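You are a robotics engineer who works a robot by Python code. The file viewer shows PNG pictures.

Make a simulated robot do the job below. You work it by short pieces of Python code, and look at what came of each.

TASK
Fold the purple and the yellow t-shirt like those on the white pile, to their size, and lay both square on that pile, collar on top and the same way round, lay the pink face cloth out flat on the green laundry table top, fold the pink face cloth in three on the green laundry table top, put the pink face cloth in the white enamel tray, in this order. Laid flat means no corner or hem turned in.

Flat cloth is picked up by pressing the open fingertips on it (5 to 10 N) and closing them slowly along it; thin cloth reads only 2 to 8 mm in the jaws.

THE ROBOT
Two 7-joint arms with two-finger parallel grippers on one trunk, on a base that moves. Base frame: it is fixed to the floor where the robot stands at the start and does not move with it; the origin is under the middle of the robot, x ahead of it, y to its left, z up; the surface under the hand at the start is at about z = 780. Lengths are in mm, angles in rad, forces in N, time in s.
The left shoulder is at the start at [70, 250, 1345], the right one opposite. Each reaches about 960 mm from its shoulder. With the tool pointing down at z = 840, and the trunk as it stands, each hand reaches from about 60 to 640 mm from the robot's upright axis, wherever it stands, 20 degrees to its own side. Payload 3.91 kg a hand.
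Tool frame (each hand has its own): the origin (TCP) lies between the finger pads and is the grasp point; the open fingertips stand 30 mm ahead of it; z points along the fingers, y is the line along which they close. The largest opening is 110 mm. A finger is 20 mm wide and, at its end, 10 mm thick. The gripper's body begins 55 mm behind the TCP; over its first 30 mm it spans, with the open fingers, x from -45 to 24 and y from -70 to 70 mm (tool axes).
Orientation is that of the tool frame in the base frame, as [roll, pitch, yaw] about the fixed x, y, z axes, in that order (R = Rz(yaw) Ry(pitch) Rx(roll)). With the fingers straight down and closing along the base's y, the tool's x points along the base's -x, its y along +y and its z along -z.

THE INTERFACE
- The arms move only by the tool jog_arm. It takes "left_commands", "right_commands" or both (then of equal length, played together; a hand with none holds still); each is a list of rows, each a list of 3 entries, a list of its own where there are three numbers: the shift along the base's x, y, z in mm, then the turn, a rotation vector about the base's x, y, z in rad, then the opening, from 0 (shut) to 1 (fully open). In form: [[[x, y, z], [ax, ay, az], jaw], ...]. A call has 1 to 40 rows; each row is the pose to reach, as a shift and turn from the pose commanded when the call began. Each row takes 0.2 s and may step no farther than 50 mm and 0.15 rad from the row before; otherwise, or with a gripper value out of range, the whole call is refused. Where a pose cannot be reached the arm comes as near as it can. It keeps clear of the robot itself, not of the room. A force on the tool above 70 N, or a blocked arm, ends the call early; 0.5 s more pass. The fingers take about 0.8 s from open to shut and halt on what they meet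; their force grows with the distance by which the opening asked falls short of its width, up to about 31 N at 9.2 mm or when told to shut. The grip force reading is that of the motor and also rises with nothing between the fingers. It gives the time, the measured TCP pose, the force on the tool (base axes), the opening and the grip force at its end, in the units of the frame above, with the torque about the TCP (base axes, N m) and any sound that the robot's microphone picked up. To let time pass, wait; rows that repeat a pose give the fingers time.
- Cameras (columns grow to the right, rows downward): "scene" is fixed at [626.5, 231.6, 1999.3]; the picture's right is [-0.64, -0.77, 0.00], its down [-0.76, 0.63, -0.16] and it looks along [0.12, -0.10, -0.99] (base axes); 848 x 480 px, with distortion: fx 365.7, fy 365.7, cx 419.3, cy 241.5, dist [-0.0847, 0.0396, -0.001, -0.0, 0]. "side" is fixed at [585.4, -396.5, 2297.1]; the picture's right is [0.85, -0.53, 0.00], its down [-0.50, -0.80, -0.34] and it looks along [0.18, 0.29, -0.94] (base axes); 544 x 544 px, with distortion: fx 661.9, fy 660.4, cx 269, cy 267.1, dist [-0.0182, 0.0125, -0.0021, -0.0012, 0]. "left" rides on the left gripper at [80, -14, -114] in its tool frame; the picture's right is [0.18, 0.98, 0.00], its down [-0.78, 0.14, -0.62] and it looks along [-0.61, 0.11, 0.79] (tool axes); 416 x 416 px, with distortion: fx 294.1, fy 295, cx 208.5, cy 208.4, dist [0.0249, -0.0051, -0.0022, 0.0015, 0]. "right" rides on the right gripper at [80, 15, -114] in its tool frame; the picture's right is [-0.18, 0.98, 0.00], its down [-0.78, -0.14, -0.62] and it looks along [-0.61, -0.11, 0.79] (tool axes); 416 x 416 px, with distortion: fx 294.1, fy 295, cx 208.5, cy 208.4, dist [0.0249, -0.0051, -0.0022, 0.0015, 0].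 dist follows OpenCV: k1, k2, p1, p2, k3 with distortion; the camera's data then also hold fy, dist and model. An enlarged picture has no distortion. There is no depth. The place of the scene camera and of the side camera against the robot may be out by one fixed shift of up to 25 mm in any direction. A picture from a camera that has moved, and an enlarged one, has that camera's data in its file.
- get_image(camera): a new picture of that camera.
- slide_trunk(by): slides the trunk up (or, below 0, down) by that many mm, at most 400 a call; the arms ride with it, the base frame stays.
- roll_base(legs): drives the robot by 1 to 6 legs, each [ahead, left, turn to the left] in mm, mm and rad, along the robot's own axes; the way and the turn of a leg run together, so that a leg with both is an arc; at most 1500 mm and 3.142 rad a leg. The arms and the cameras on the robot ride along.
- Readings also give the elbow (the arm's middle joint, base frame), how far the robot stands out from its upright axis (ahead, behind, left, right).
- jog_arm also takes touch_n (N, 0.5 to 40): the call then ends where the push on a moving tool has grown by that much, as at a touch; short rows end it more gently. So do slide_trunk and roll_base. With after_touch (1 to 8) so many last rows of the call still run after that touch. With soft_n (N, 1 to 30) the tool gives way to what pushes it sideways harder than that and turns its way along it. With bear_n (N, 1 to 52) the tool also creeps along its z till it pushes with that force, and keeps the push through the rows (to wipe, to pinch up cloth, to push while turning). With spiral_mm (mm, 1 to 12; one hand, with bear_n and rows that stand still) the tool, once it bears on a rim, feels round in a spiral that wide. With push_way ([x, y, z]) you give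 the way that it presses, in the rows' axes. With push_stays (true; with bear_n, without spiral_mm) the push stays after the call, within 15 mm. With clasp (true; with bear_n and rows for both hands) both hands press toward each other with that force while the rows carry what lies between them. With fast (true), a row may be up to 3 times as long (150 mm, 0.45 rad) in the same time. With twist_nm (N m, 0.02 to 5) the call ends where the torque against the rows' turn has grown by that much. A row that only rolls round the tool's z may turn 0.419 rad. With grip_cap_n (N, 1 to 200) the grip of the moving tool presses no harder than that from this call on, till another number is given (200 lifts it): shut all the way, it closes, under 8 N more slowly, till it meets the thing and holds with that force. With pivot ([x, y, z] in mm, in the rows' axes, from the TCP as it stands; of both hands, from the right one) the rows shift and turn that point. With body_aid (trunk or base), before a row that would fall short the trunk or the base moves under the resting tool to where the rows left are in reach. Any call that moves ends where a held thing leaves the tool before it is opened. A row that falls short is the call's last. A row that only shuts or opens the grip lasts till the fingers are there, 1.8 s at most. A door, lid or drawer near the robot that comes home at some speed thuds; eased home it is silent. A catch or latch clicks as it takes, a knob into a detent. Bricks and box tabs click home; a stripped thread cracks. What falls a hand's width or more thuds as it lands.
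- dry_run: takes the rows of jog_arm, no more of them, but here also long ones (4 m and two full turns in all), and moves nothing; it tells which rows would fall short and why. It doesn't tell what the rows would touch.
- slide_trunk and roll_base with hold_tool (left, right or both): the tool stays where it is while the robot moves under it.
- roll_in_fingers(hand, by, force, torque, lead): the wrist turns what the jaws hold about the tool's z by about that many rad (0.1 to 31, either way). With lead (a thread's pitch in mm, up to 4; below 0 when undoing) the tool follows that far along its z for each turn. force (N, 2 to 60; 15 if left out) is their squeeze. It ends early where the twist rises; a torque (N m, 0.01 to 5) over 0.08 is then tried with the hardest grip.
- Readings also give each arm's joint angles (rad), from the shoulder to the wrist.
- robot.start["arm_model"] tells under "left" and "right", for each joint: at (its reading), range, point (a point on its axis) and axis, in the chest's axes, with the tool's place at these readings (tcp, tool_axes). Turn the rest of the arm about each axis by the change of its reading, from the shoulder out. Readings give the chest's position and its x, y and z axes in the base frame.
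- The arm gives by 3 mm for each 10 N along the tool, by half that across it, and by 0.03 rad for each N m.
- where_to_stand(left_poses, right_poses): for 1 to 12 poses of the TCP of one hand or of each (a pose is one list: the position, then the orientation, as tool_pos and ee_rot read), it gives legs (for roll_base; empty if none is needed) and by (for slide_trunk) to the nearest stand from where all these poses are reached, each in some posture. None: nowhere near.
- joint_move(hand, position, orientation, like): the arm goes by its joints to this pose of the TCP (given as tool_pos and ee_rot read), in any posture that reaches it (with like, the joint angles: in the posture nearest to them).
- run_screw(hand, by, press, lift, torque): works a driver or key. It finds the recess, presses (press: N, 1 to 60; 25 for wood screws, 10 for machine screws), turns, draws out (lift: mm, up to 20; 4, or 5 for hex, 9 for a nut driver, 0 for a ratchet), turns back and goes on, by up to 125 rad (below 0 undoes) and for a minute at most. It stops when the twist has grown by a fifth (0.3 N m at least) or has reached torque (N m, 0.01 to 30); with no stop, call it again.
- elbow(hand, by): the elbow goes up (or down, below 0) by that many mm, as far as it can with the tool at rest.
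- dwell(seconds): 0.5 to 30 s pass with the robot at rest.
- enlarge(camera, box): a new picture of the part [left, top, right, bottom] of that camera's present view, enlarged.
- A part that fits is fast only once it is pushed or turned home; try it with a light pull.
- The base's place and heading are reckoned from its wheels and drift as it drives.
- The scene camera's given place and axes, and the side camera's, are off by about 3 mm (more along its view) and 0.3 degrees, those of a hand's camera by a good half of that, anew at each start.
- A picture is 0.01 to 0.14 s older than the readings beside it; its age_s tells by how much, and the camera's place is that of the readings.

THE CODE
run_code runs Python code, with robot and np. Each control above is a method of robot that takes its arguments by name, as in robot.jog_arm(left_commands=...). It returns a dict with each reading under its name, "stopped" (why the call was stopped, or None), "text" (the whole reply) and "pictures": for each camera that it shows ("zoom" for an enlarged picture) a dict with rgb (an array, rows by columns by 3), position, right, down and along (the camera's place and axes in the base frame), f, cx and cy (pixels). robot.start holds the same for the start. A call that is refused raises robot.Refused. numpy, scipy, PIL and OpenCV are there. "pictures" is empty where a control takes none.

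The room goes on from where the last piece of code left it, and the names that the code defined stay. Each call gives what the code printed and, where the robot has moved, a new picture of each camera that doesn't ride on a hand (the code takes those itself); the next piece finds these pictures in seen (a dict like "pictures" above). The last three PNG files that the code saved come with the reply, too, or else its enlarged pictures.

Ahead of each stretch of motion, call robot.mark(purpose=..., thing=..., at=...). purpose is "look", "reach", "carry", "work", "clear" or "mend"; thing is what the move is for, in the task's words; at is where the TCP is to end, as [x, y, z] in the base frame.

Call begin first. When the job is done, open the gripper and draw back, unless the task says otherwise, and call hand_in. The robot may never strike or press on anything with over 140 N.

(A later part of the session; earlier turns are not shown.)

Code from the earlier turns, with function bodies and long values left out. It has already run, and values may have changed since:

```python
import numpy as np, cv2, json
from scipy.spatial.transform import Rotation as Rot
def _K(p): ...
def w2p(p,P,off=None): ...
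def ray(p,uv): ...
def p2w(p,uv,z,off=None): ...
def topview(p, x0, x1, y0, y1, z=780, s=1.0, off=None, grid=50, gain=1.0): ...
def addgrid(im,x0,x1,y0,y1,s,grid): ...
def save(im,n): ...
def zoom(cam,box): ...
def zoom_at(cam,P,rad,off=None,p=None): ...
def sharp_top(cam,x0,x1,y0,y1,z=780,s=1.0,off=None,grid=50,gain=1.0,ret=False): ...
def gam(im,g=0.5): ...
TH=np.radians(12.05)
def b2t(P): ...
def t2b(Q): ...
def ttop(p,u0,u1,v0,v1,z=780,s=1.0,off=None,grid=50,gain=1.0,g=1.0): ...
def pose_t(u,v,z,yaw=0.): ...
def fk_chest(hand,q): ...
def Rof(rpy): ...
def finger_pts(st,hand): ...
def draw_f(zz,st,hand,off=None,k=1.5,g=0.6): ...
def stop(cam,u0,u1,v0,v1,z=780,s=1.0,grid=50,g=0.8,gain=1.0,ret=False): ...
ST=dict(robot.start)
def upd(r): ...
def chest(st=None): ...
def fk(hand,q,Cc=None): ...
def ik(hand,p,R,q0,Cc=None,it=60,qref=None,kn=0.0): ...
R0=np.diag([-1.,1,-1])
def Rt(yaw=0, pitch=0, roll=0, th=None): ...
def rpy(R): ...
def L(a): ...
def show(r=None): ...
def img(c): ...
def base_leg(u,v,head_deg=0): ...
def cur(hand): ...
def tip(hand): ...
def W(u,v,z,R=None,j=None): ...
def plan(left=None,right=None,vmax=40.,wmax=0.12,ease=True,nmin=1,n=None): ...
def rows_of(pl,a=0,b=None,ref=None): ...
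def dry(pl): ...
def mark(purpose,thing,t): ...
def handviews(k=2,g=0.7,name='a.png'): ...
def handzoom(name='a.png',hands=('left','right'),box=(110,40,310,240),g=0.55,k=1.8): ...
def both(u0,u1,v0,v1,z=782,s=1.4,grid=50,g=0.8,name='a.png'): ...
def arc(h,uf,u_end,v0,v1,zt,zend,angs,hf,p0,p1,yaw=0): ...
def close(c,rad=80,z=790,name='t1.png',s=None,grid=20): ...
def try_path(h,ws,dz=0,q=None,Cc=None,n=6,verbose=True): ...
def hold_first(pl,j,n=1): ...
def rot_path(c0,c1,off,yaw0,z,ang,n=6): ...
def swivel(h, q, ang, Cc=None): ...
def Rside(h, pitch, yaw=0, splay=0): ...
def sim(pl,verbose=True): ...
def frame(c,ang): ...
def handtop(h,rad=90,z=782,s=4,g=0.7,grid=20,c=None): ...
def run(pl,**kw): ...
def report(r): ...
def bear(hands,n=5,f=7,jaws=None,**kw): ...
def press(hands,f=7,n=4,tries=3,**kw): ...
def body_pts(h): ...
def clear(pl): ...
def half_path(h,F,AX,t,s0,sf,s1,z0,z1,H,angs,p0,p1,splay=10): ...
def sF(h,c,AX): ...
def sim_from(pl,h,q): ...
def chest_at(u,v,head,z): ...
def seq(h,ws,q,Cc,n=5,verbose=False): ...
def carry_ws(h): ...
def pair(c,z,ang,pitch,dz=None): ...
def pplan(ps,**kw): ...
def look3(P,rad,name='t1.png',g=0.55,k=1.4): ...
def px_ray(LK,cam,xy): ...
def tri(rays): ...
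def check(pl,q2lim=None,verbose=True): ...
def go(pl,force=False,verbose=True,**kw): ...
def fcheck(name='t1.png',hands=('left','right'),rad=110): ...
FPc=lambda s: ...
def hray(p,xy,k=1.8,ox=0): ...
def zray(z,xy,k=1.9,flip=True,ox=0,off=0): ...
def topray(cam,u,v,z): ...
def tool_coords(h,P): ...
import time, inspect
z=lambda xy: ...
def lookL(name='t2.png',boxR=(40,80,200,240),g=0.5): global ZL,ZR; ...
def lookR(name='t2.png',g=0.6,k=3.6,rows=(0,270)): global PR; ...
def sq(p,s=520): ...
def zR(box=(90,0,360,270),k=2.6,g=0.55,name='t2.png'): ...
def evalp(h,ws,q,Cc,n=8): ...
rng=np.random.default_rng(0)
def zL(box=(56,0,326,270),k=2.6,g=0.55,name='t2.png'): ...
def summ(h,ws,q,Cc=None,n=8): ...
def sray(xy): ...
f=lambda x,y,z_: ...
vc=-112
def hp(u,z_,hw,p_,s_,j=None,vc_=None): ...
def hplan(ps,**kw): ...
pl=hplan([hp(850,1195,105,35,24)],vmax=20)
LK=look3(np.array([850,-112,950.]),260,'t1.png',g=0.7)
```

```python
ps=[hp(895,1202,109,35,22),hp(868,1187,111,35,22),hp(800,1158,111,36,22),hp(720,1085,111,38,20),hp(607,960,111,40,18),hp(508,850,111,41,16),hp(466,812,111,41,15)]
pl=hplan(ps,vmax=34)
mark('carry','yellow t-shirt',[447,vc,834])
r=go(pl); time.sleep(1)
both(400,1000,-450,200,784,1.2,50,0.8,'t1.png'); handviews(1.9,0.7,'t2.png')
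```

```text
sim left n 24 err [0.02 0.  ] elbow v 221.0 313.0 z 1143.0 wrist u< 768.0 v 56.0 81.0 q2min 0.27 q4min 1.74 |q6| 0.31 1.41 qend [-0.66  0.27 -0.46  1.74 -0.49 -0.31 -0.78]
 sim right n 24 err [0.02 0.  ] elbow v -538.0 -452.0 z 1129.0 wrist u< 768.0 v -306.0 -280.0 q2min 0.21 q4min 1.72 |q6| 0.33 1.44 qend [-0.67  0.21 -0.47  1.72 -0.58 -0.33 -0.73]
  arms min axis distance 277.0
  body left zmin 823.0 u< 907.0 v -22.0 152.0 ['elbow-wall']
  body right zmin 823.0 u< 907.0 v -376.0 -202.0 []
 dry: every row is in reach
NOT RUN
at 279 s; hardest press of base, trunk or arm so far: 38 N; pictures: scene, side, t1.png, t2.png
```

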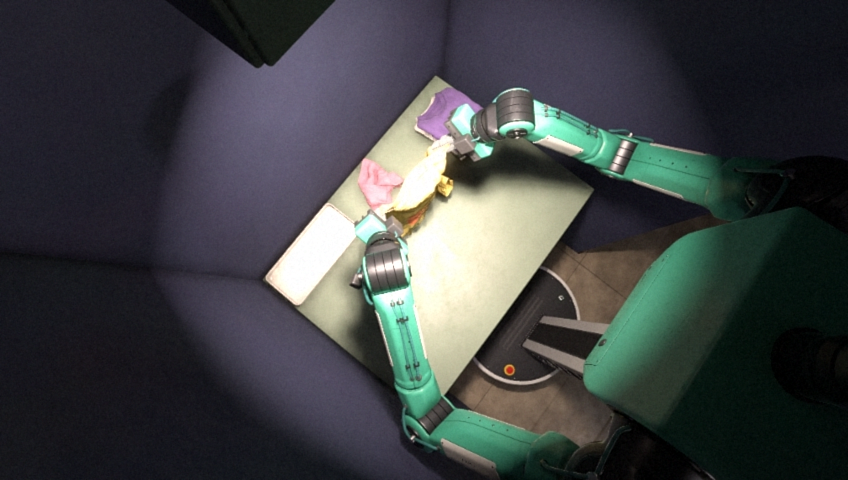

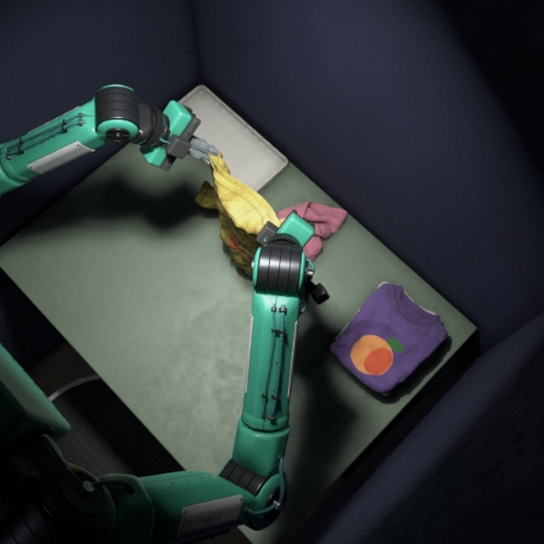

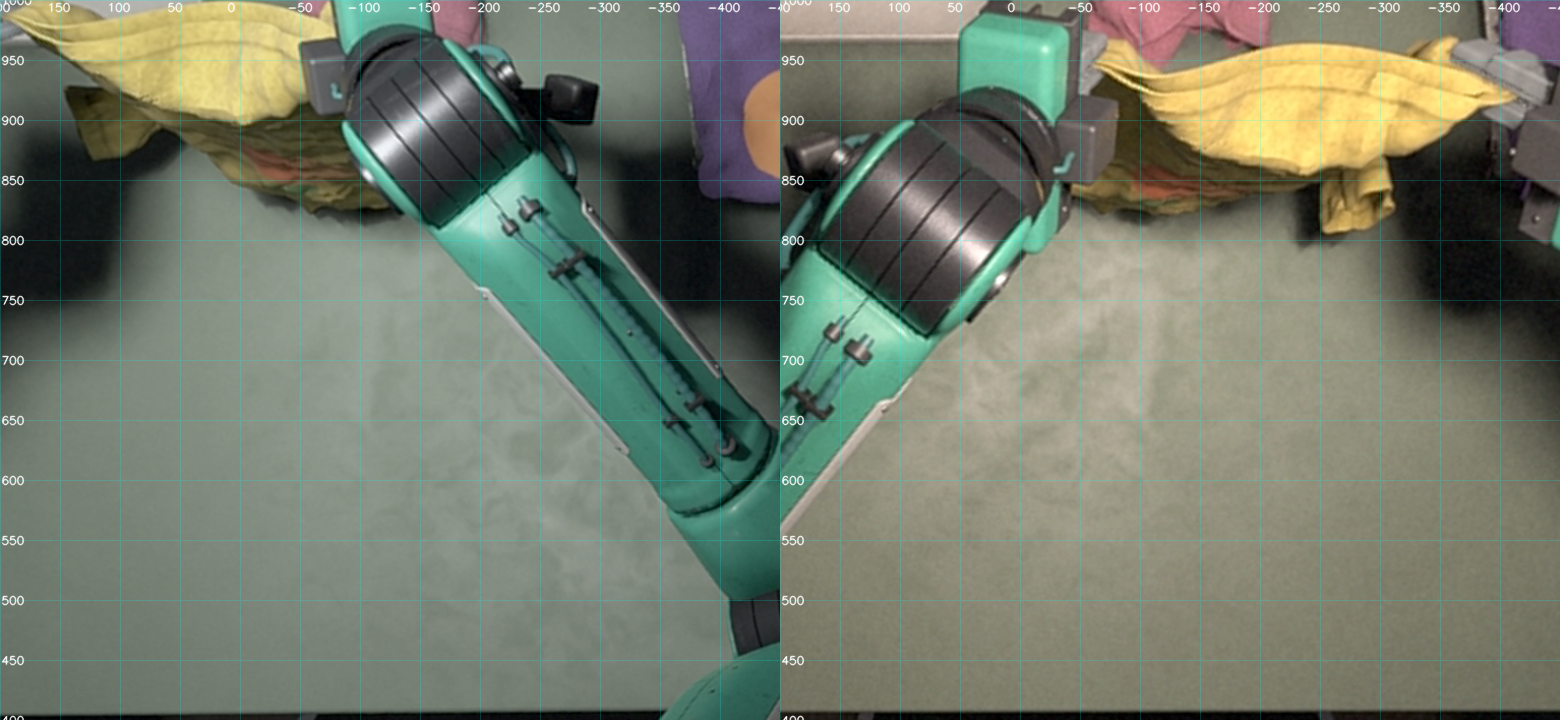

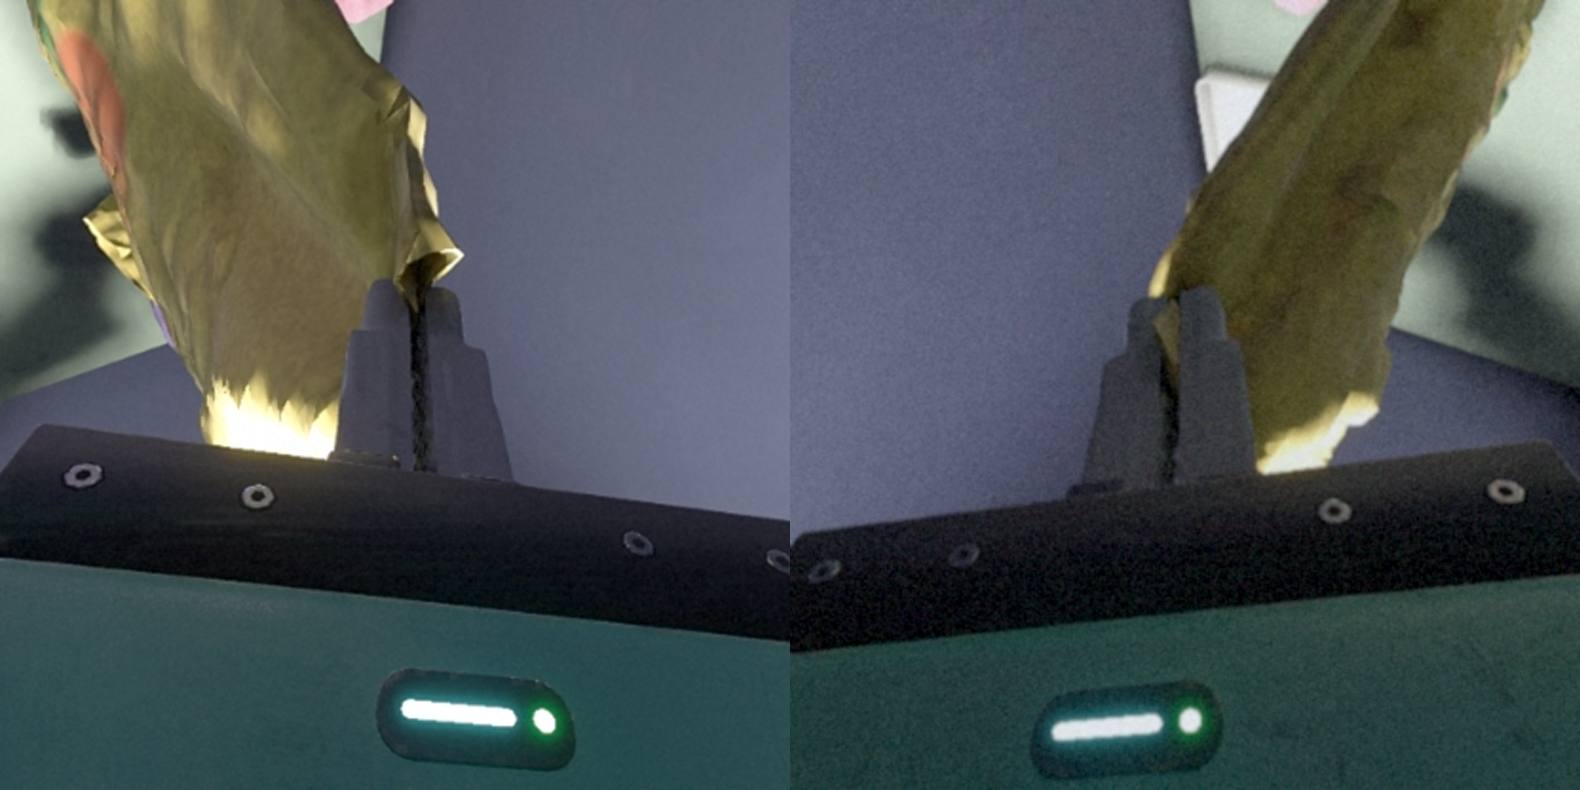

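```python
mark('carry','yellow t-shirt',[447,vc,834])
r=upd(robot.elbow(hand='left',by=-18)); report(r); print(b2t(np.array(ST['left_elbow'])).round(),np.round(ST['left_joint angles'],2))
pl=hplan(ps,vmax=34)
res=sim(pl)
if res['left'][0][:,3,1].max()<285:
    r=go(pl,verbose=False); time.sleep(1)
    both(400,1000,-450,200,784,1.2,50,0.8,'t1.png'); handviews(1.9,0.7,'t2.png')
```

```text
[ 465.  240. 1157.] [ 0.44  0.31 -0.38  1.96  0.59 -1.47 -1.12]
 sim left n 24 err [0.02 0.  ] elbow v 198.0 276.0 z 1125.0 wrist u< 768.0 v 56.0 81.0 q2min 0.21 q4min 1.74 |q6| 0.28 1.47 qend [-0.69  0.21 -0.39  1.74 -0.33 -0.28 -1.  ]
 sim right n 24 err [0.02 0.  ] elbow v -538.0 -453.0 z 1129.0 wrist u< 768.0 v -306.0 -280.0 q2min 0.21 q4min 1.73 |q6| 0.33 1.44 qend [-0.67  0.21 -0.47  1.73 -0.58 -0.33 -0.73]
  arms min axis distance 277.0
 dry: every row is in reach
L tip [ 4.658e+02 -4.000e-01  8.121e+02] z [ 0.63 -0.26 -0.73] y [ 0.76 -0.    0.65] w 2.8 F [-0.1  0.1  0.5] g 22.4 elb [  55.  201. 1180.] q [-0.68  0.22 -0.39  1.73 -0.32 -0.3  -1.  ]
R tip [ 466.8 -223.2  811.4] z [ 0.63  0.26 -0.73] y [-0.76 -0.   -0.66] w 3.0 F [0.4 0.2 0.8] g 13.5 elb [  70. -454. 1174.] q [-0.65  0.22 -0.47  1.71 -0.56 -0.33 -0.75]
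t 285.6 base [ 221. -123.] 0.3 chest z 1497.2 stopped None
at 287 s; hardest press of base, trunk or arm so far: 38 N; pictures: scene, side, t1.png, t2.png
```

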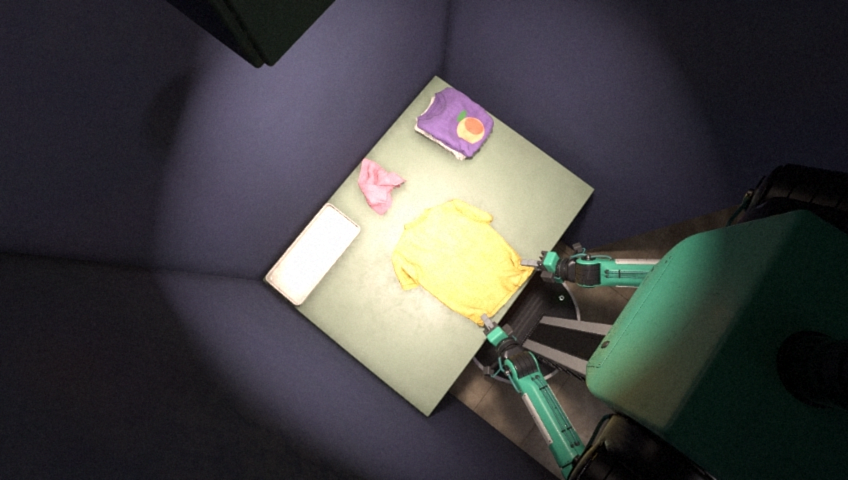

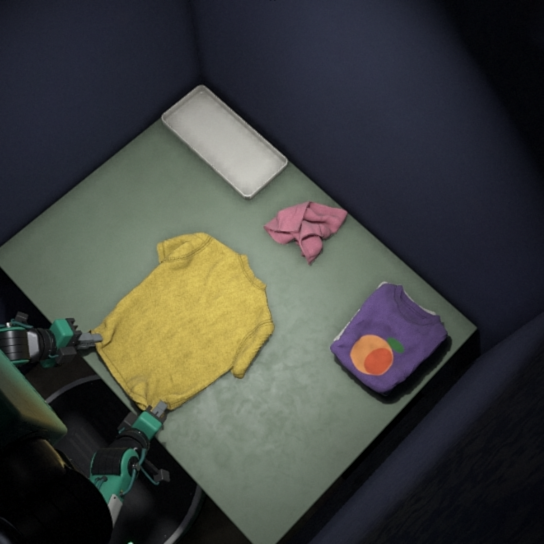

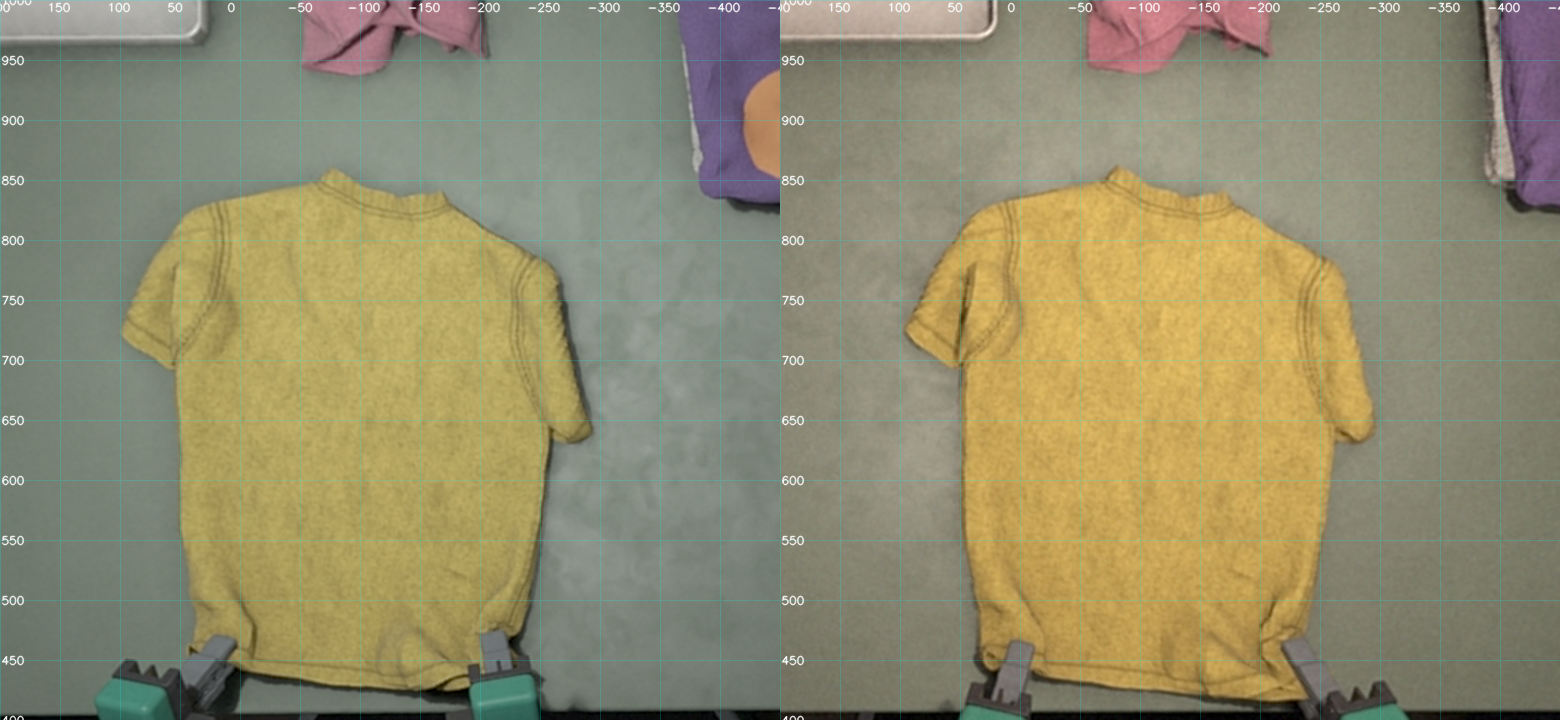

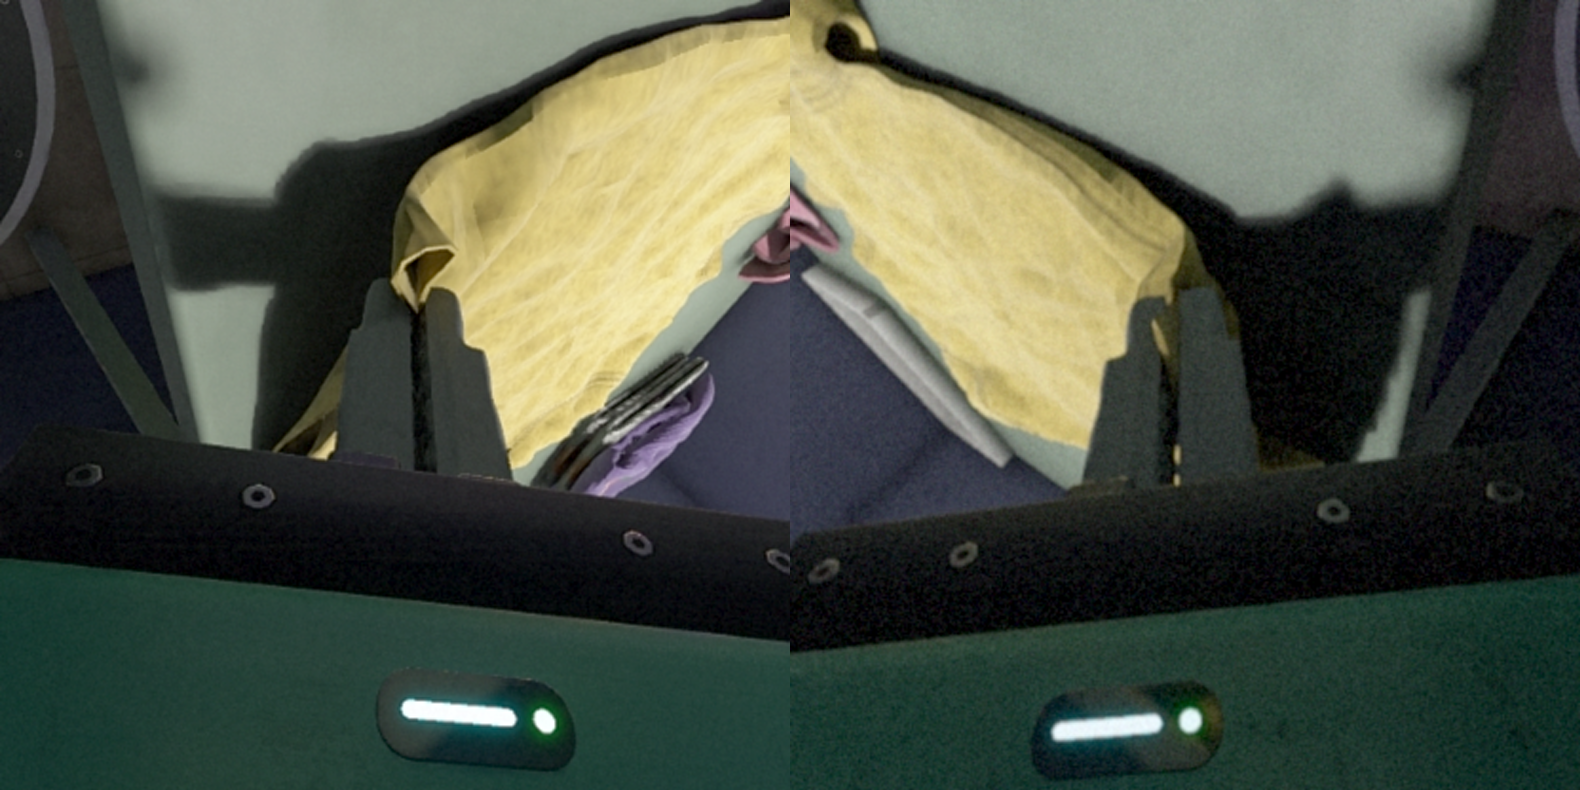

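```python
Rl_=Rside('left',42,0,8); Rr_=Rside('right',42,0,8)
pl=plan(left=[W(446,6,806,Rl_)],right=[W(466,-238,802,Rr_)],vmax=8)
mark('work','yellow t-shirt',[430,-115,828])
r=go(pl)
if r:
    both(400,640,-330,110,784,1.8,50,0.8,'t2.png')
    zl_=b2t(Rl_[:,2]); zr_=b2t(Rr_[:,2]); tl=tip('left'); tr=tip('right')
    pl=plan(left=[W(*(tl+[0,0,2]),None,16),W(*(tl+[-12,4,6]),None,22),W(*(tl+[-42,14,22]),None,24),W(*(tl+[-55,40,80]),None,30)],
            right=[W(*(tr+[0,0,2]),None,16),W(*(tr+[-14,-5,6]),None,22),W(*(tr+[-52,-22,22]),None,24),W(*(tr+[-66,-50,80]),None,30)],vmax=20)
    mark('clear','yellow t-shirt',[380,-120,905])
    r=go(pl); time.sleep(1)
    both(400,900,-360,140,784,1.55,50,0.8,'t1.png')
```

```text
sim left n 4 err [0. 0.] elbow v 130.0 190.0 z 1182.0 wrist u< 319.0 v 37.0 53.0 q2min 0.03 q4min 1.71 |q6| 0.23 0.29 qend [-0.77  0.03 -0.26  1.71 -0.51 -0.23 -1.03]
 sim right n 4 err [0. 0.] elbow v -445.0 -398.0 z 1174.0 wrist u< 323.0 v -278.0 -268.0 q2min 0.07 q4min 1.68 |q6| 0.31 0.33 qend [-0.7   0.07 -0.35  1.68 -0.73 -0.31 -0.75]
  arms min axis distance 274.0
  body left zmin 819.0 u< 465.0 v -27.0 132.0 []
  body right zmin 815.0 u< 469.0 v -357.0 -202.0 []
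 dry: every row is in reach
L tip [445.6   6.3 805.3] z [ 0.66 -0.14 -0.73] y [ 0.74 -0.    0.67] w 2.8 F [ 0.  -0.3  0.4] g 21.8 elb [  24.  131. 1196.] q [-0.77  0.04 -0.26  1.7  -0.5  -0.23 -1.03]
R tip [ 464.7 -238.3  801.9] z [ 0.67  0.14 -0.73] y [-0.74  0.   -0.67] w 3.0 F [0.4 0.2 0.5] g 13.3 elb [  48. -398. 1181.] q [-0.7   0.07 -0.35  1.68 -0.73 -0.3  -0.74]
t 288.0 base [ 221. -123.] 0.3 chest z 1497.2 stopped None
 sim left n 9 err [0. 0.] elbow v 132.0 177.0 z 1196.0 wrist u< 297.0 v 38.0 78.0 q2min 0.04 q4min 1.71 |q6| 0.19 0.26 qend [-1.    0.15 -0.24  1.99 -0.47 -0.26 -1.02]
 sim right n 9 err [0.01 0.  ] elbow v -452.0 -398.0 z 1181.0 wrist u< 315.0 v -318.0 -268.0 q2min 0.07 q4min 1.68 |q6| 0.24 0.32 qend [-0.96  0.2  -0.32  1.97 -0.71 -0.32 -0.73]
  arms min axis distance 275.0
  body left zmin 820.0 u< 443.0 v -26.0 164.0 []
  body right zmin 816.0 u< 462.0 v -406.0 -206.0 []
 dry: every row is in reach
L tip [390.1  45.6 886.6] z [ 0.67 -0.14 -0.73] y [ 0.74 -0.    0.67] w 30.6 F [-0.1 -0.3  0.1] g 0.1 elb [ -37.  176. 1268.] q [-1.    0.15 -0.24  1.99 -0.48 -0.26 -1.01]
R tip [ 398.5 -287.8  882. ] z [ 0.66  0.14 -0.74] y [-0.74  0.   -0.67] w 30.8 F [0.5 0.3 0.5] g 0.0 elb [ -19. -451. 1257.] q [-0.96  0.2  -0.32  1.97 -0.71 -0.33 -0.73]
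t 290.5 base [ 221. -123.] 0.3 chest z 1497.2 stopped None
at 290 s; hardest press of base, trunk or arm so far: 38 N; pictures: scene, side, t2.png, t1.png
```

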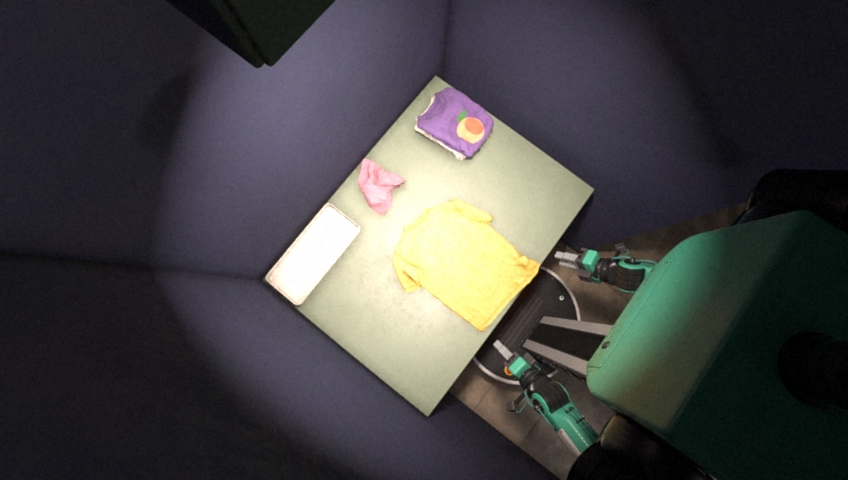

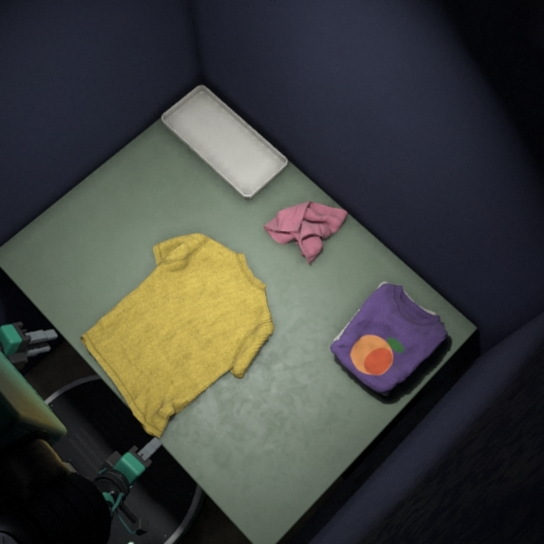

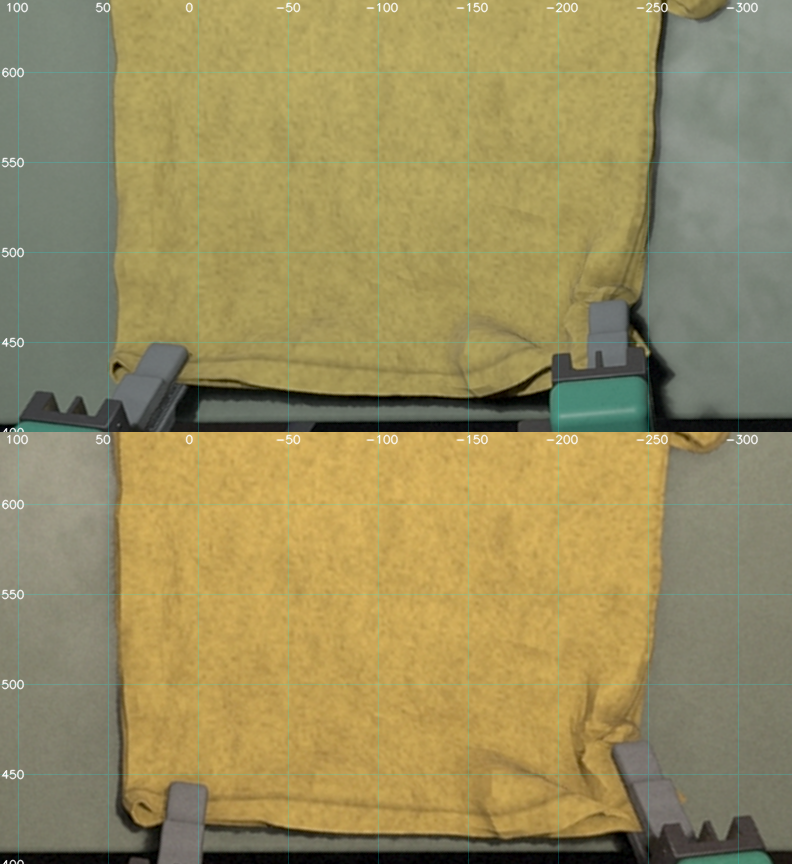

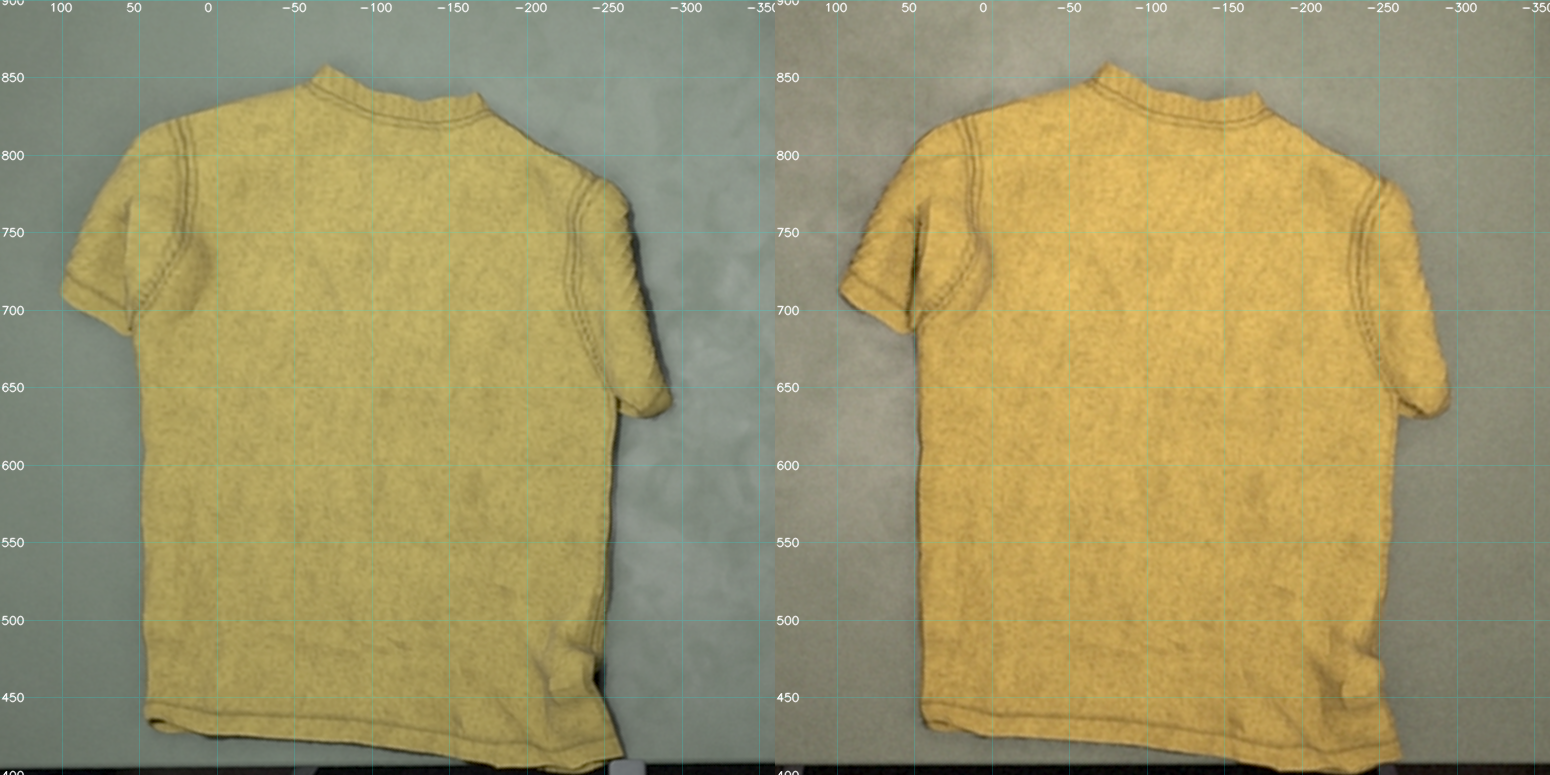

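```python
def Rf(roll,pitch=0,yaw=0):
    # pitch about the closing axis first, then roll about the table's u (fold line)
    Tz=Rot.from_euler('z',TH+np.radians(yaw)).as_matrix()
    return Tz@Rot.from_euler('x',np.radians(roll)).as_matrix()@Rot.from_euler('y',-np.radians(pitch)).as_matrix()@R0
ql=np.array(ST['left_joint angles']); qr=np.array(ST['right_joint angles'])
def score(h,E,Q,er,ip):
    s=er*5
    s+=max(0,E[:,3,1].max()-275)+max(0,-540-E[:,3,1].min())
    s+=600*max(0,0.02-Q[ip,1])+400*max(0,-0.08-Q[ip:,1].min())+200*max(0,np.abs(Q[:,5]).max()-1.7)+200*max(0,0.25-np.abs(Q[:,5]).min())+200*max(0,0.45-Q[:,3].min())+200*max(0,Q[:,3].max()-2.35)+max(0,930-E[:,3,2].min())
    return s
def foldL(pn,pf,near,far):
    wn=[W(455,29,850,Rf(0,pn)),W(455,29,786,Rf(0,pn)),W(455,-14,822,Rf(8,pn)),W(455,-38,813,Rf(40,pn)),W(455,-75,840,Rf(40,pn))]
    wf=[W(775,52,850,Rf(0,pf)),W(775,52,786,Rf(0,pf)),W(775,-25,856,Rf(8,pf)),W(775,-83,813,Rf(40,pf)),W(775,-120,840,Rf(40,pf))]
    return {near:wn,far:wf}
res=[]; t0=time.time()
while time.time()-t0<55:
    x=np.array([rng.uniform(60,260),rng.uniform(-200,-30),rng.uniform(-25,30),rng.uniform(1280,1495),rng.uniform(-20,25),rng.uniform(0,35)]); asg=rng.integers(2)
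    Cc=chest_at(*x[:4]); ws=foldL(x[4],x[5],*(('left','right') if asg else ('right','left'))); s=0; info=[]
    for h,q in (('left',ql),('right',qr)):
        E,Q,er=evalp(h,ws[h],q,Cc,3); s+=score(h,E,Q,er,5); info.append((E[:,3,1].min().round(),E[:,3,1].max().round(),Q[5,1].round(2),Q[5:,1].min().round(2)))
    res.append((s,asg,x,info))
res.sort(key=lambda a:a[0]); print(len(res))
for a in res[:10]: print(round(a[0]),'left near' if a[1] else 'right near',a[2].round().tolist(),[tuple(map(float,i)) for i in a[3]])
```

```text
1188
686 left near [123.0, -86.0, 21.0, 1460.0, 16.0, 1.0] [(-47.0, 30.0, -0.35, -0.38), (-332.0, -81.0, -0.29, -0.33)]
697 left near [118.0, -171.0, 28.0, 1410.0, 12.0, 5.0] [(-133.0, -65.0, -0.35, -0.38), (-412.0, -123.0, -0.33, -0.36)]
706 left near [78.0, -193.0, 27.0, 1333.0, 17.0, 7.0] [(-140.0, -72.0, -0.35, -0.38), (-431.0, -131.0, -0.34, -0.36)]
712 left near [256.0, -157.0, 25.0, 1329.0, 6.0, 28.0] [(-145.0, -55.0, -0.35, -0.38), (-404.0, -191.0, -0.36, -0.36)]
713 left near [209.0, -83.0, 30.0, 1394.0, 18.0, 27.0] [(-94.0, -10.0, -0.35, -0.38), (-362.0, -119.0, -0.35, -0.35)]
715 left near [256.0, -160.0, 30.0, 1366.0, 4.0, 20.0] [(-161.0, -82.0, -0.35, -0.38), (-412.0, -179.0, -0.36, -0.36)]
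715 left near [260.0, -143.0, 30.0, 1346.0, 24.0, 11.0] [(-175.0, -40.0, -0.34, -0.38), (-398.0, -154.0, -0.36, -0.36)]
718 left near [230.0, -51.0, 12.0, 1341.0, 20.0, 34.0] [(-5.0, 96.0, -0.35, -0.38), (-301.0, -123.0, -0.35, -0.35)]
718 left near [232.0, -140.0, 26.0, 1393.0, 10.0, 27.0] [(-122.0, -40.0, -0.35, -0.38), (-392.0, -173.0, -0.36, -0.36)]
718 left near [238.0, -44.0, 26.0, 1354.0, 16.0, 22.0] [(-57.0, 31.0, -0.35, -0.38), (-328.0, -94.0, -0.35, -0.35)]
at 290 s; hardest press of base, trunk or arm so far: 38 N; pictures: none, as the robot has not moved
```

```python
QS={h:{sw:(swivel(h,q,sw) if sw else q) for sw in (0,15,30,45,60)} for h,q in (('left',ql),('right',qr))}
for h in QS: print(h,[(sw,b2t(fk(h,q)[2][3]).round().tolist()) for sw,q in QS[h].items()])
def best_arm(h,ws,Cc,ip):
    out=[]
    E,Q,er=evalp(h,ws[:1],QS[h][15],Cc,6); q0=Q[-1]
    if er>3: return (999+er,0,None,None)
    q=q0
    for sw in (0,15,30,45,60):
        if sw: q=swivel(h,q,15,Cc)
        E,Q,er=evalp(h,ws[1:],q,Cc,2); out.append((score(h,E,Q,er,1),sw,E,Q))
        if out[-1][0]==0: break
    return min(out,key=lambda a:a[0])
res=[]; t0=time.time()
while time.time()-t0<55:
    x=np.array([rng.uniform(60,240),rng.uniform(-180,-60),rng.uniform(-10,30),rng.uniform(1280,1450),rng.uniform(-20,15),rng.uniform(0,35)]); asg=int(rng.random()<0.75)
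    Cc=chest_at(*x[:4]); ws=foldL(x[4],x[5],*(('left','right') if asg else ('right','left'))); s=0; info=[]
    for h in ('right','left'):
        b=best_arm(h,ws[h],Cc,1); s+=b[0]
        if b[2] is None: break
        E,Q=b[2],b[3]; info.append((h[0],b[1],int(E[:,3,1].min()),int(E[:,3,1].max()),round(float(Q[1,1]),2),round(float(Q[:,1].min()),2),round(float(np.abs(Q[:,5]).max()),2)))
    res.append((s,asg,x,info))
res.sort(key=lambda a:a[0]); print(len(res))
for a in res[:12]: print(round(a[0]),'left near' if a[1] else 'right near',a[2].round().tolist(),a[3])
```

```text
left [(0, [-43.0, 176.0, 1267.0]), (15, [-11.0, 254.0, 1256.0]), (30, [38.0, 318.0, 1244.0]), (45, [102.0, 367.0, 1233.0]), (60, [176.0, 397.0, 1223.0])]
right [(0, [-25.0, -451.0, 1256.0]), (15, [14.0, -524.0, 1243.0]), (30, [69.0, -582.0, 1232.0]), (45, [137.0, -624.0, 1221.0]), (60, [213.0, -646.0, 1212.0])]
2430
68 left near [130.0, -164.0, 29.0, 1433.0, 9.0, 20.0] [('r', 60, -517, -248, 0.06, 0.06, 1.26), ('l', 45, 27, 145, 0.15, -0.18, 1.83)]
69 left near [235.0, -95.0, 25.0, 1382.0, 13.0, 32.0] [('r', 45, -526, -279, 0.11, 0.11, 1.41), ('l', 30, -3, 107, 0.06, -0.25, 1.71)]
73 left near [219.0, -100.0, 29.0, 1443.0, 9.0, 29.0] [('r', 45, -510, -261, 0.08, 0.08, 1.27), ('l', 45, 33, 163, 0.15, -0.21, 1.8)]
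83 left near [110.0, -155.0, 27.0, 1399.0, 11.0, 11.0] [('r', 60, -484, -235, 0.06, 0.06, 1.4), ('l', 45, 40, 153, 0.14, -0.19, 1.89)]
88 left near [208.0, -122.0, 26.0, 1377.0, 8.0, 31.0] [('r', 45, -529, -279, 0.09, 0.09, 1.42), ('l', 30, -7, 84, 0.03, -0.23, 1.84)]
89 left near [118.0, -142.0, 23.0, 1449.0, 14.0, 15.0] [('r', 60, -475, -211, -0.04, -0.04, 1.24), ('l', 60, 78, 237, 0.29, -0.14, 1.84)]
97 left near [63.0, -171.0, 29.0, 1386.0, 11.0, 34.0] [('r', 60, -506, -248, 0.07, 0.07, 1.2), ('l', 60, 74, 212, 0.2, -0.19, 1.95)]
100 left near [184.0, -69.0, 28.0, 1427.0, 13.0, 1.0] [('r', 45, -399, -213, 0.12, 0.12, 1.57), ('l', 45, 48, 180, 0.09, -0.29, 1.79)]
100 left near [187.0, -90.0, 29.0, 1396.0, 12.0, 29.0] [('r', 60, -531, -284, 0.25, 0.25, 1.39), ('l', 45, 47, 169, 0.12, -0.24, 1.89)]
101 left near [159.0, -121.0, 28.0, 1366.0, 12.0, 33.0] [('r', 45, -507, -267, 0.1, 0.1, 1.37), ('l', 45, 53, 166, 0.15, -0.19, 1.98)]
104 left near [233.0, -84.0, 27.0, 1360.0, 11.0, 27.0] [('r', 45, -524, -276, 0.15, 0.15, 1.52), ('l', 30, 0, 96, 0.01, -0.27, 1.81)]
106 left near [201.0, -116.0, 30.0, 1448.0, 2.0, 19.0] [('r', 60, -530, -270, 0.18, 0.18, 1.34), ('l', 45, 28, 149, 0.1, -0.24, 1.9)]
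at 290 s; hardest press of base, trunk or arm so far: 38 N; pictures: none, as the robot has not moved
```

```python
def side_ws(h,which,pit,tilt=38,yaw=0):
    sg=1 if h=='left' else -1
    u,v0,v1,v2,zm={('left','near'):(455,29,-14,-38,822),('left','far'):(775,52,-25,-83,856),('right','near'):(435,-240,-196,-172,822),('right','far'):(745,-252,-205,-178,830)}[h,which]
    return [W(u,v0,850,Rf(0,pit,yaw)),W(u,v0,786,Rf(0,pit,yaw)),W(u,v1,zm,Rf(8*sg,pit,yaw)),W(u,v2,813,Rf(tilt*sg,pit,yaw)),W(u,v2-30*sg,835,Rf(tilt*sg,pit,yaw))]
for bu in (40,90,130):
  for tz in (1330,1400,1470):
    Cc=chest_at(bu,-110,0,tz); line=[]
    for h,which,pit in (('left','near',0),('left','near',-15),('left','far',25),('right','near',-15),('right','far',25)):
        b=best_arm(h,side_ws(h,which,pit),Cc,1)
        line.append((h[0]+which[0],round(b[0]))+((b[1],int(np.abs(b[2][:,3,1]+110).max()),round(float(b[3][:,1].min()),2),round(float(np.abs(b[3][:,5]).max()),2)) if b[2] is not None else ()))
    print(bu,tz,line)
```

```text
40 1330 [('ln', 276, 45, 268, -0.38, 1.99), ('ln', 1051), ('lf', 137, 60, 364, -0.37, 1.43), ('rn', 1052), ('rf', 10, 60, 366, -0.1, 1.59)]
40 1400 [('ln', 144, 30, 263, -0.23, 1.99), ('ln', 499, 60, 140, -0.38, 1.99), ('lf', 631, 60, 340, -0.38, 1.23), ('rn', 526, 60, 128, -0.38, 1.99), ('rf', 60, 60, 346, -0.23, 1.37)]
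40 1470 [('ln', 46, 60, 379, -0.07, 1.93), ('ln', 76, 60, 353, -0.13, 1.98), ('lf', 536, 60, 300, -0.25, 1.26), ('rn', 97, 60, 357, -0.11, 1.99), ('rf', 372, 60, 312, -0.38, 1.08)]
90 1330 [('ln', 249, 45, 259, -0.38, 1.99), ('ln', 1054), ('lf', 52, 60, 388, -0.2, 1.62), ('rn', 1053), ('rf', 3, 45, 343, -0.08, 1.71)]
90 1400 [('ln', 143, 30, 265, -0.25, 1.99), ('ln', 526, 60, 133, -0.38, 1.99), ('lf', 124, 60, 369, -0.35, 1.38), ('rn', 525, 60, 131, -0.38, 1.99), ('rf', 11, 60, 370, -0.11, 1.55)]
90 1470 [('ln', 59, 60, 388, -0.05, 1.98), ('ln', 149, 60, 364, -0.08, 1.99), ('lf', 632, 60, 339, -0.38, 1.16), ('rn', 165, 30, 254, -0.26, 1.99), ('rf', 95, 60, 344, -0.27, 1.28)]
130 1330 [('ln', 233, 30, 263, -0.38, 1.99), ('ln', 1051), ('lf', 46, 45, 357, -0.19, 1.71), ('rn', 1048), ('rf', 18, 45, 353, -0.05, 1.79)]
130 1400 [('ln', 137, 30, 267, -0.24, 1.99), ('ln', 496, 60, 145, -0.38, 1.99), ('lf', 61, 60, 386, -0.23, 1.54), ('rn', 469, 60, 155, -0.38, 1.99), ('rf', 0, 60, 386, -0.05, 1.65)]
130 1470 [('ln', 67, 45, 338, -0.12, 1.95), ('ln', 169, 30, 251, -0.27, 1.99), ('lf', 419, 60, 361, -0.38, 1.27), ('rn', 172, 30, 257, -0.27, 1.99), ('rf', 31, 60, 363, -0.16, 1.43)]
at 290 s; hardest press of base, trunk or arm so far: 38 N; pictures: none, as the robot has not moved
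```

```python
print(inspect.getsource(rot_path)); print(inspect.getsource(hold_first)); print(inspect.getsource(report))
def spin_ws(c0,c1,rad,a0,a1,zl,zr,n=6,splay=12,j=None,dr=0):
    L=[];R_=[]
    for s in np.linspace(0,1,n+1):
        a=a0+(a1-a0)*s; c=np.array(c0)+(np.array(c1)-np.array(c0))*min(1,s*2)
        d=(rad+dr*s)*np.array([-np.sin(np.radians(a)),np.cos(np.radians(a))])
        L.append(W(*(c+d),zl,Rside('left',0,a,splay),j)); R_.append(W(*(c-d),zr,Rside('right',0,a,splay),j))
    return L,R_
L,R_=spin_ws((630,-105),(678,-98),150,46,-42,787,781)
up=lambda w,dz,j=None:(w[0]+[0,0,dz],w[1],j)
pl=plan(left=[up(L[0],60,105)]+L,right=[up(R_[0],60,105)]+R_); check(pl,-0.05); dry(pl)
```

```text
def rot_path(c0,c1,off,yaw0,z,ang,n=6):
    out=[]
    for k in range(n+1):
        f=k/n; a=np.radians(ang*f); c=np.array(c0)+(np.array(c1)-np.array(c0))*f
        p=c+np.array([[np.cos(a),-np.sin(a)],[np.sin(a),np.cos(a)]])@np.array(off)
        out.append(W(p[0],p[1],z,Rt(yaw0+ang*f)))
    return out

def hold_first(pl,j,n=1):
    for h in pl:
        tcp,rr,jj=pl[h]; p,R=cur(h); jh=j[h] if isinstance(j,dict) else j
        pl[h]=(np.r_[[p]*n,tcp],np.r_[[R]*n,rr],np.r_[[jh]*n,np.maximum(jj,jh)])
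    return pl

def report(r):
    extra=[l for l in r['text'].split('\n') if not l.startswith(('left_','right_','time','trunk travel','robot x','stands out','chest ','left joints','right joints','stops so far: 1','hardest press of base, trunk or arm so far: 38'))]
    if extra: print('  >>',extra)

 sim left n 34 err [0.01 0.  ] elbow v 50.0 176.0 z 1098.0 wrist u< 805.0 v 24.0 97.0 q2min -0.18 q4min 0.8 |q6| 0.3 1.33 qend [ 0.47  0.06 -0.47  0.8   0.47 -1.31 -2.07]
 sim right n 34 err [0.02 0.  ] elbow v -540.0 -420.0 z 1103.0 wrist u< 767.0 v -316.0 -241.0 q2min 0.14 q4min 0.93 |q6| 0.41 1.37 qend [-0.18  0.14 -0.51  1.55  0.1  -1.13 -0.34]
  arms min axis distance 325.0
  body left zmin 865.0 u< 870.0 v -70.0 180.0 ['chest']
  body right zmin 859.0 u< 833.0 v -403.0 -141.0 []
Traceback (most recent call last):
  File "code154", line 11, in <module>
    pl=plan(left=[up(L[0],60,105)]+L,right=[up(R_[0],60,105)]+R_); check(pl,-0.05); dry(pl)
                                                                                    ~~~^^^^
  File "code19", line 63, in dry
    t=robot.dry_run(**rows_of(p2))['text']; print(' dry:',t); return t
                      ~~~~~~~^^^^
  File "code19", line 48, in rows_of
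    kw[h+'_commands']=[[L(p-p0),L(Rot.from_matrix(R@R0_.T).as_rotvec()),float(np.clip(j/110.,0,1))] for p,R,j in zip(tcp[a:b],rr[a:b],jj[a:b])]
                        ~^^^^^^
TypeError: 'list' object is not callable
at 290 s; hardest press of base, trunk or arm so far: 38 N; pictures: none, as the robot has not moved
```

```python
wL,wR=L,R_
L=lambda a:[float(x) for x in a]
import types,dis
used={}
def gl(code):
    s={i.argval for i in dis.get_instructions(code) if i.opname=='LOAD_GLOBAL'}
    for c in code.co_consts:
        if isinstance(c,types.CodeType): s|=gl(c)
    return s
for k,v in list(globals().items()):
    if isinstance(v,types.FunctionType) and v.__globals__ is globals():
        for n in gl(v.__code__):
            if n in globals() and not isinstance(globals()[n],(types.FunctionType,types.ModuleType,type)): used.setdefault(n,[]).append(k)
for n,ks in used.items(): print(n,type(globals()[n]).__name__,ks[:6])
def spin_ws(c0,c1,rad,a0,a1,zl,zr,n=6,splay=12,j=None,dr=0):
    a_=[];b_=[]
    for s in np.linspace(0,1,n+1):
        a=a0+(a1-a0)*s; c=np.array(c0)+(np.array(c1)-np.array(c0))*min(1,s*2)
        d=(rad+dr*s)*np.array([-np.sin(np.radians(a)),np.cos(np.radians(a))])
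        a_.append(W(*(c+d),zl,Rside('left',0,a,splay),j)); b_.append(W(*(c-d),zr,Rside('right',0,a,splay),j))
    return a_,b_
pl=plan(left=[up(wL[0],60,105)]+wL,right=[up(wR[0],60,105)]+wR); rs=sim(pl); print(rs['left'][1][:,1].round(2)); dry(pl)
```

```text
robot Robot ['zoom', 'img', 'dry', 'run', 'mark', 'bear']
BASE dict ['zoom_at', 'sharp_top', 'stop', 'topray']
RT ndarray ['b2t', 't2b', 'show']
TH float64 ['pose_t', 'Rt', 'show', 'base_leg', 'Rside', 'chest_at']
AM dict ['fk_chest', 'ik']
OFF dict ['stop', 'look3', 'px_ray', 'fcheck', 'topray']
ST dict ['upd', 'chest', 'show', 'base_leg', 'cur', 'sim']
R0 ndarray ['Rt', 'Rside', 'Rf']
JAW dict ['plan', 'run', 'bear']
SP dict ['carry_ws', 'pair']
TT dict ['carry_ws', 'pair']
AP float ['carry_ws']
AX2 float ['carry_ws']
ZO dict ['pair']
p ndarray ['f']
R ndarray ['f']
ZL dict ['z', 'lookL']
ZR dict ['lookL']
PR dict ['lookR']
dd ndarray ['sray']
LK dict ['sray']
vc int ['hp']
QS dict ['best_arm']
 sim left n 34 err [0.01 0.  ] elbow v 50.0 176.0 z 1098.0 wrist u< 805.0 v 24.0 97.0 q2min -0.18 q4min 0.8 |q6| 0.3 1.33 qend [ 0.47  0.06 -0.47  0.8   0.47 -1.31 -2.07]
 sim right n 34 err [0.02 0.  ] elbow v -540.0 -420.0 z 1103.0 wrist u< 767.0 v -316.0 -241.0 q2min 0.14 q4min 0.93 |q6| 0.41 1.37 qend [-0.18  0.14 -0.51  1.55  0.1  -1.13 -0.34]
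  arms min axis distance 325.0
[ 0.15  0.15  0.14  0.12  0.09  0.05  0.02 -0.02 -0.06 -0.09 -0.12 -0.15
 -0.17 -0.18 -0.17 -0.15 -0.1  -0.06 -0.02  0.02  0.05  0.07  0.09  0.11
  0.12  0.13  0.13  0.13  0.12  0.11  0.1   0.08  0.07  0.06]
 dry: every row is in reach
at 290 s; hardest press of base, trunk or arm so far: 38 N; pictures: scene, side
```

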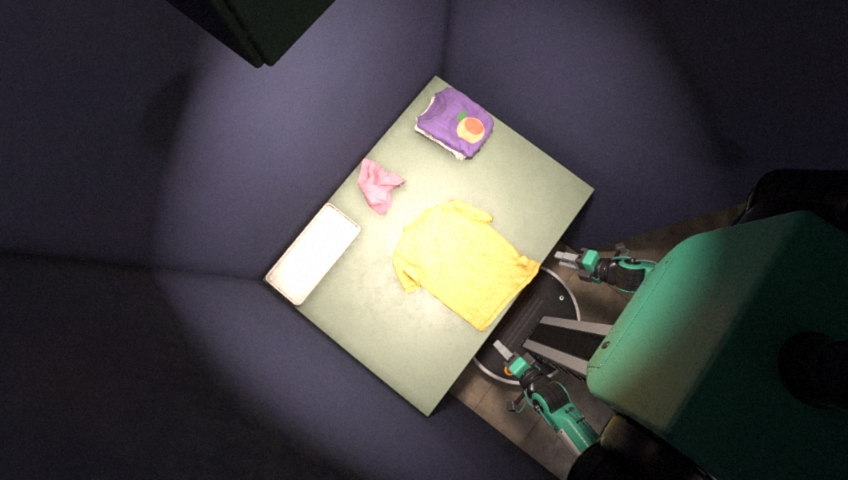

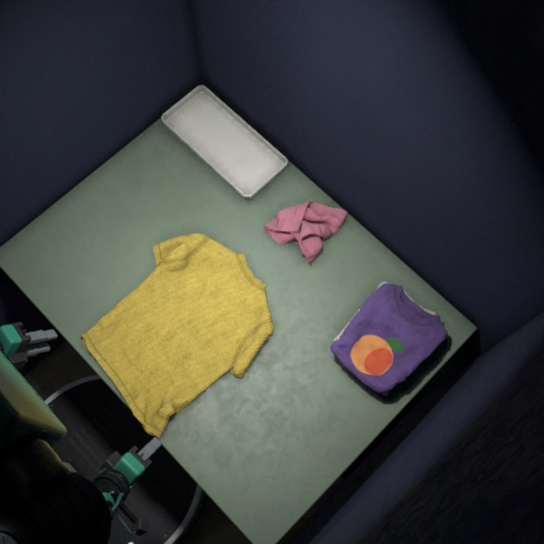

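```python
wL,wR=spin_ws((630,-105),(678,-98),130,46,-42,787,781,splay=14)
ql=np.array(ST['left_joint angles']); qr=np.array(ST['right_joint angles'])
for via in [W(470,70,900,Rside('left',25,0,25)),W(470,90,900,Rside('left',40,0,30)),W(480,60,920,Rside('left',35,-10,35)),W(500,60,900,Rside('left',20,0,35))]:
    summ('left',[via,up(wL[0],50),wL[0]],ql)
summ('right',[up(wR[0],50),wR[0]],qr)
```

```text
l err 0.0 elb v 155.0 392.0 end elb [ 171.  155. 1114.] wr [ 498.   22. 1000.] |q6| 0.34 1.22 q2 0.1 q4max 2.07 [-0.33  0.1  -0.38  1.65  0.07 -1.09 -0.42]
l err 0.0 elb v 164.0 407.0 end elb [ 175.  164. 1114.] wr [ 498.   22. 1000.] |q6| 0.17 1.22 q2 0.12 q4max 2.01 [-0.32  0.12 -0.4   1.65  0.08 -1.09 -0.39]
l err 0.0 elb v 196.0 460.0 end elb [ 191.  196. 1114.] wr [ 498.   22. 1000.] |q6| 0.17 1.21 q2 0.21 q4max 2.05 [-0.28  0.21 -0.5   1.65  0.11 -1.08 -0.28]
l err 0.0 elb v 199.0 434.0 end elb [ 193.  199. 1114.] wr [ 498.   22. 1000.] |q6| 0.36 1.2 q2 0.22 q4max 2.05 [-0.27  0.22 -0.51  1.65  0.12 -1.08 -0.26]
r err 0.0 elb v -561.0 -420.0 end elb [ 485. -420. 1154.] wr [ 762. -232.  994.] |q6| 0.59 1.35 q2 0.16 q4max 1.99 [ 0.49  0.16 -0.92  0.92  0.78 -1.23 -1.84]
at 290 s; hardest press of base, trunk or arm so far: 38 N; pictures: none, as the robot has not moved
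```

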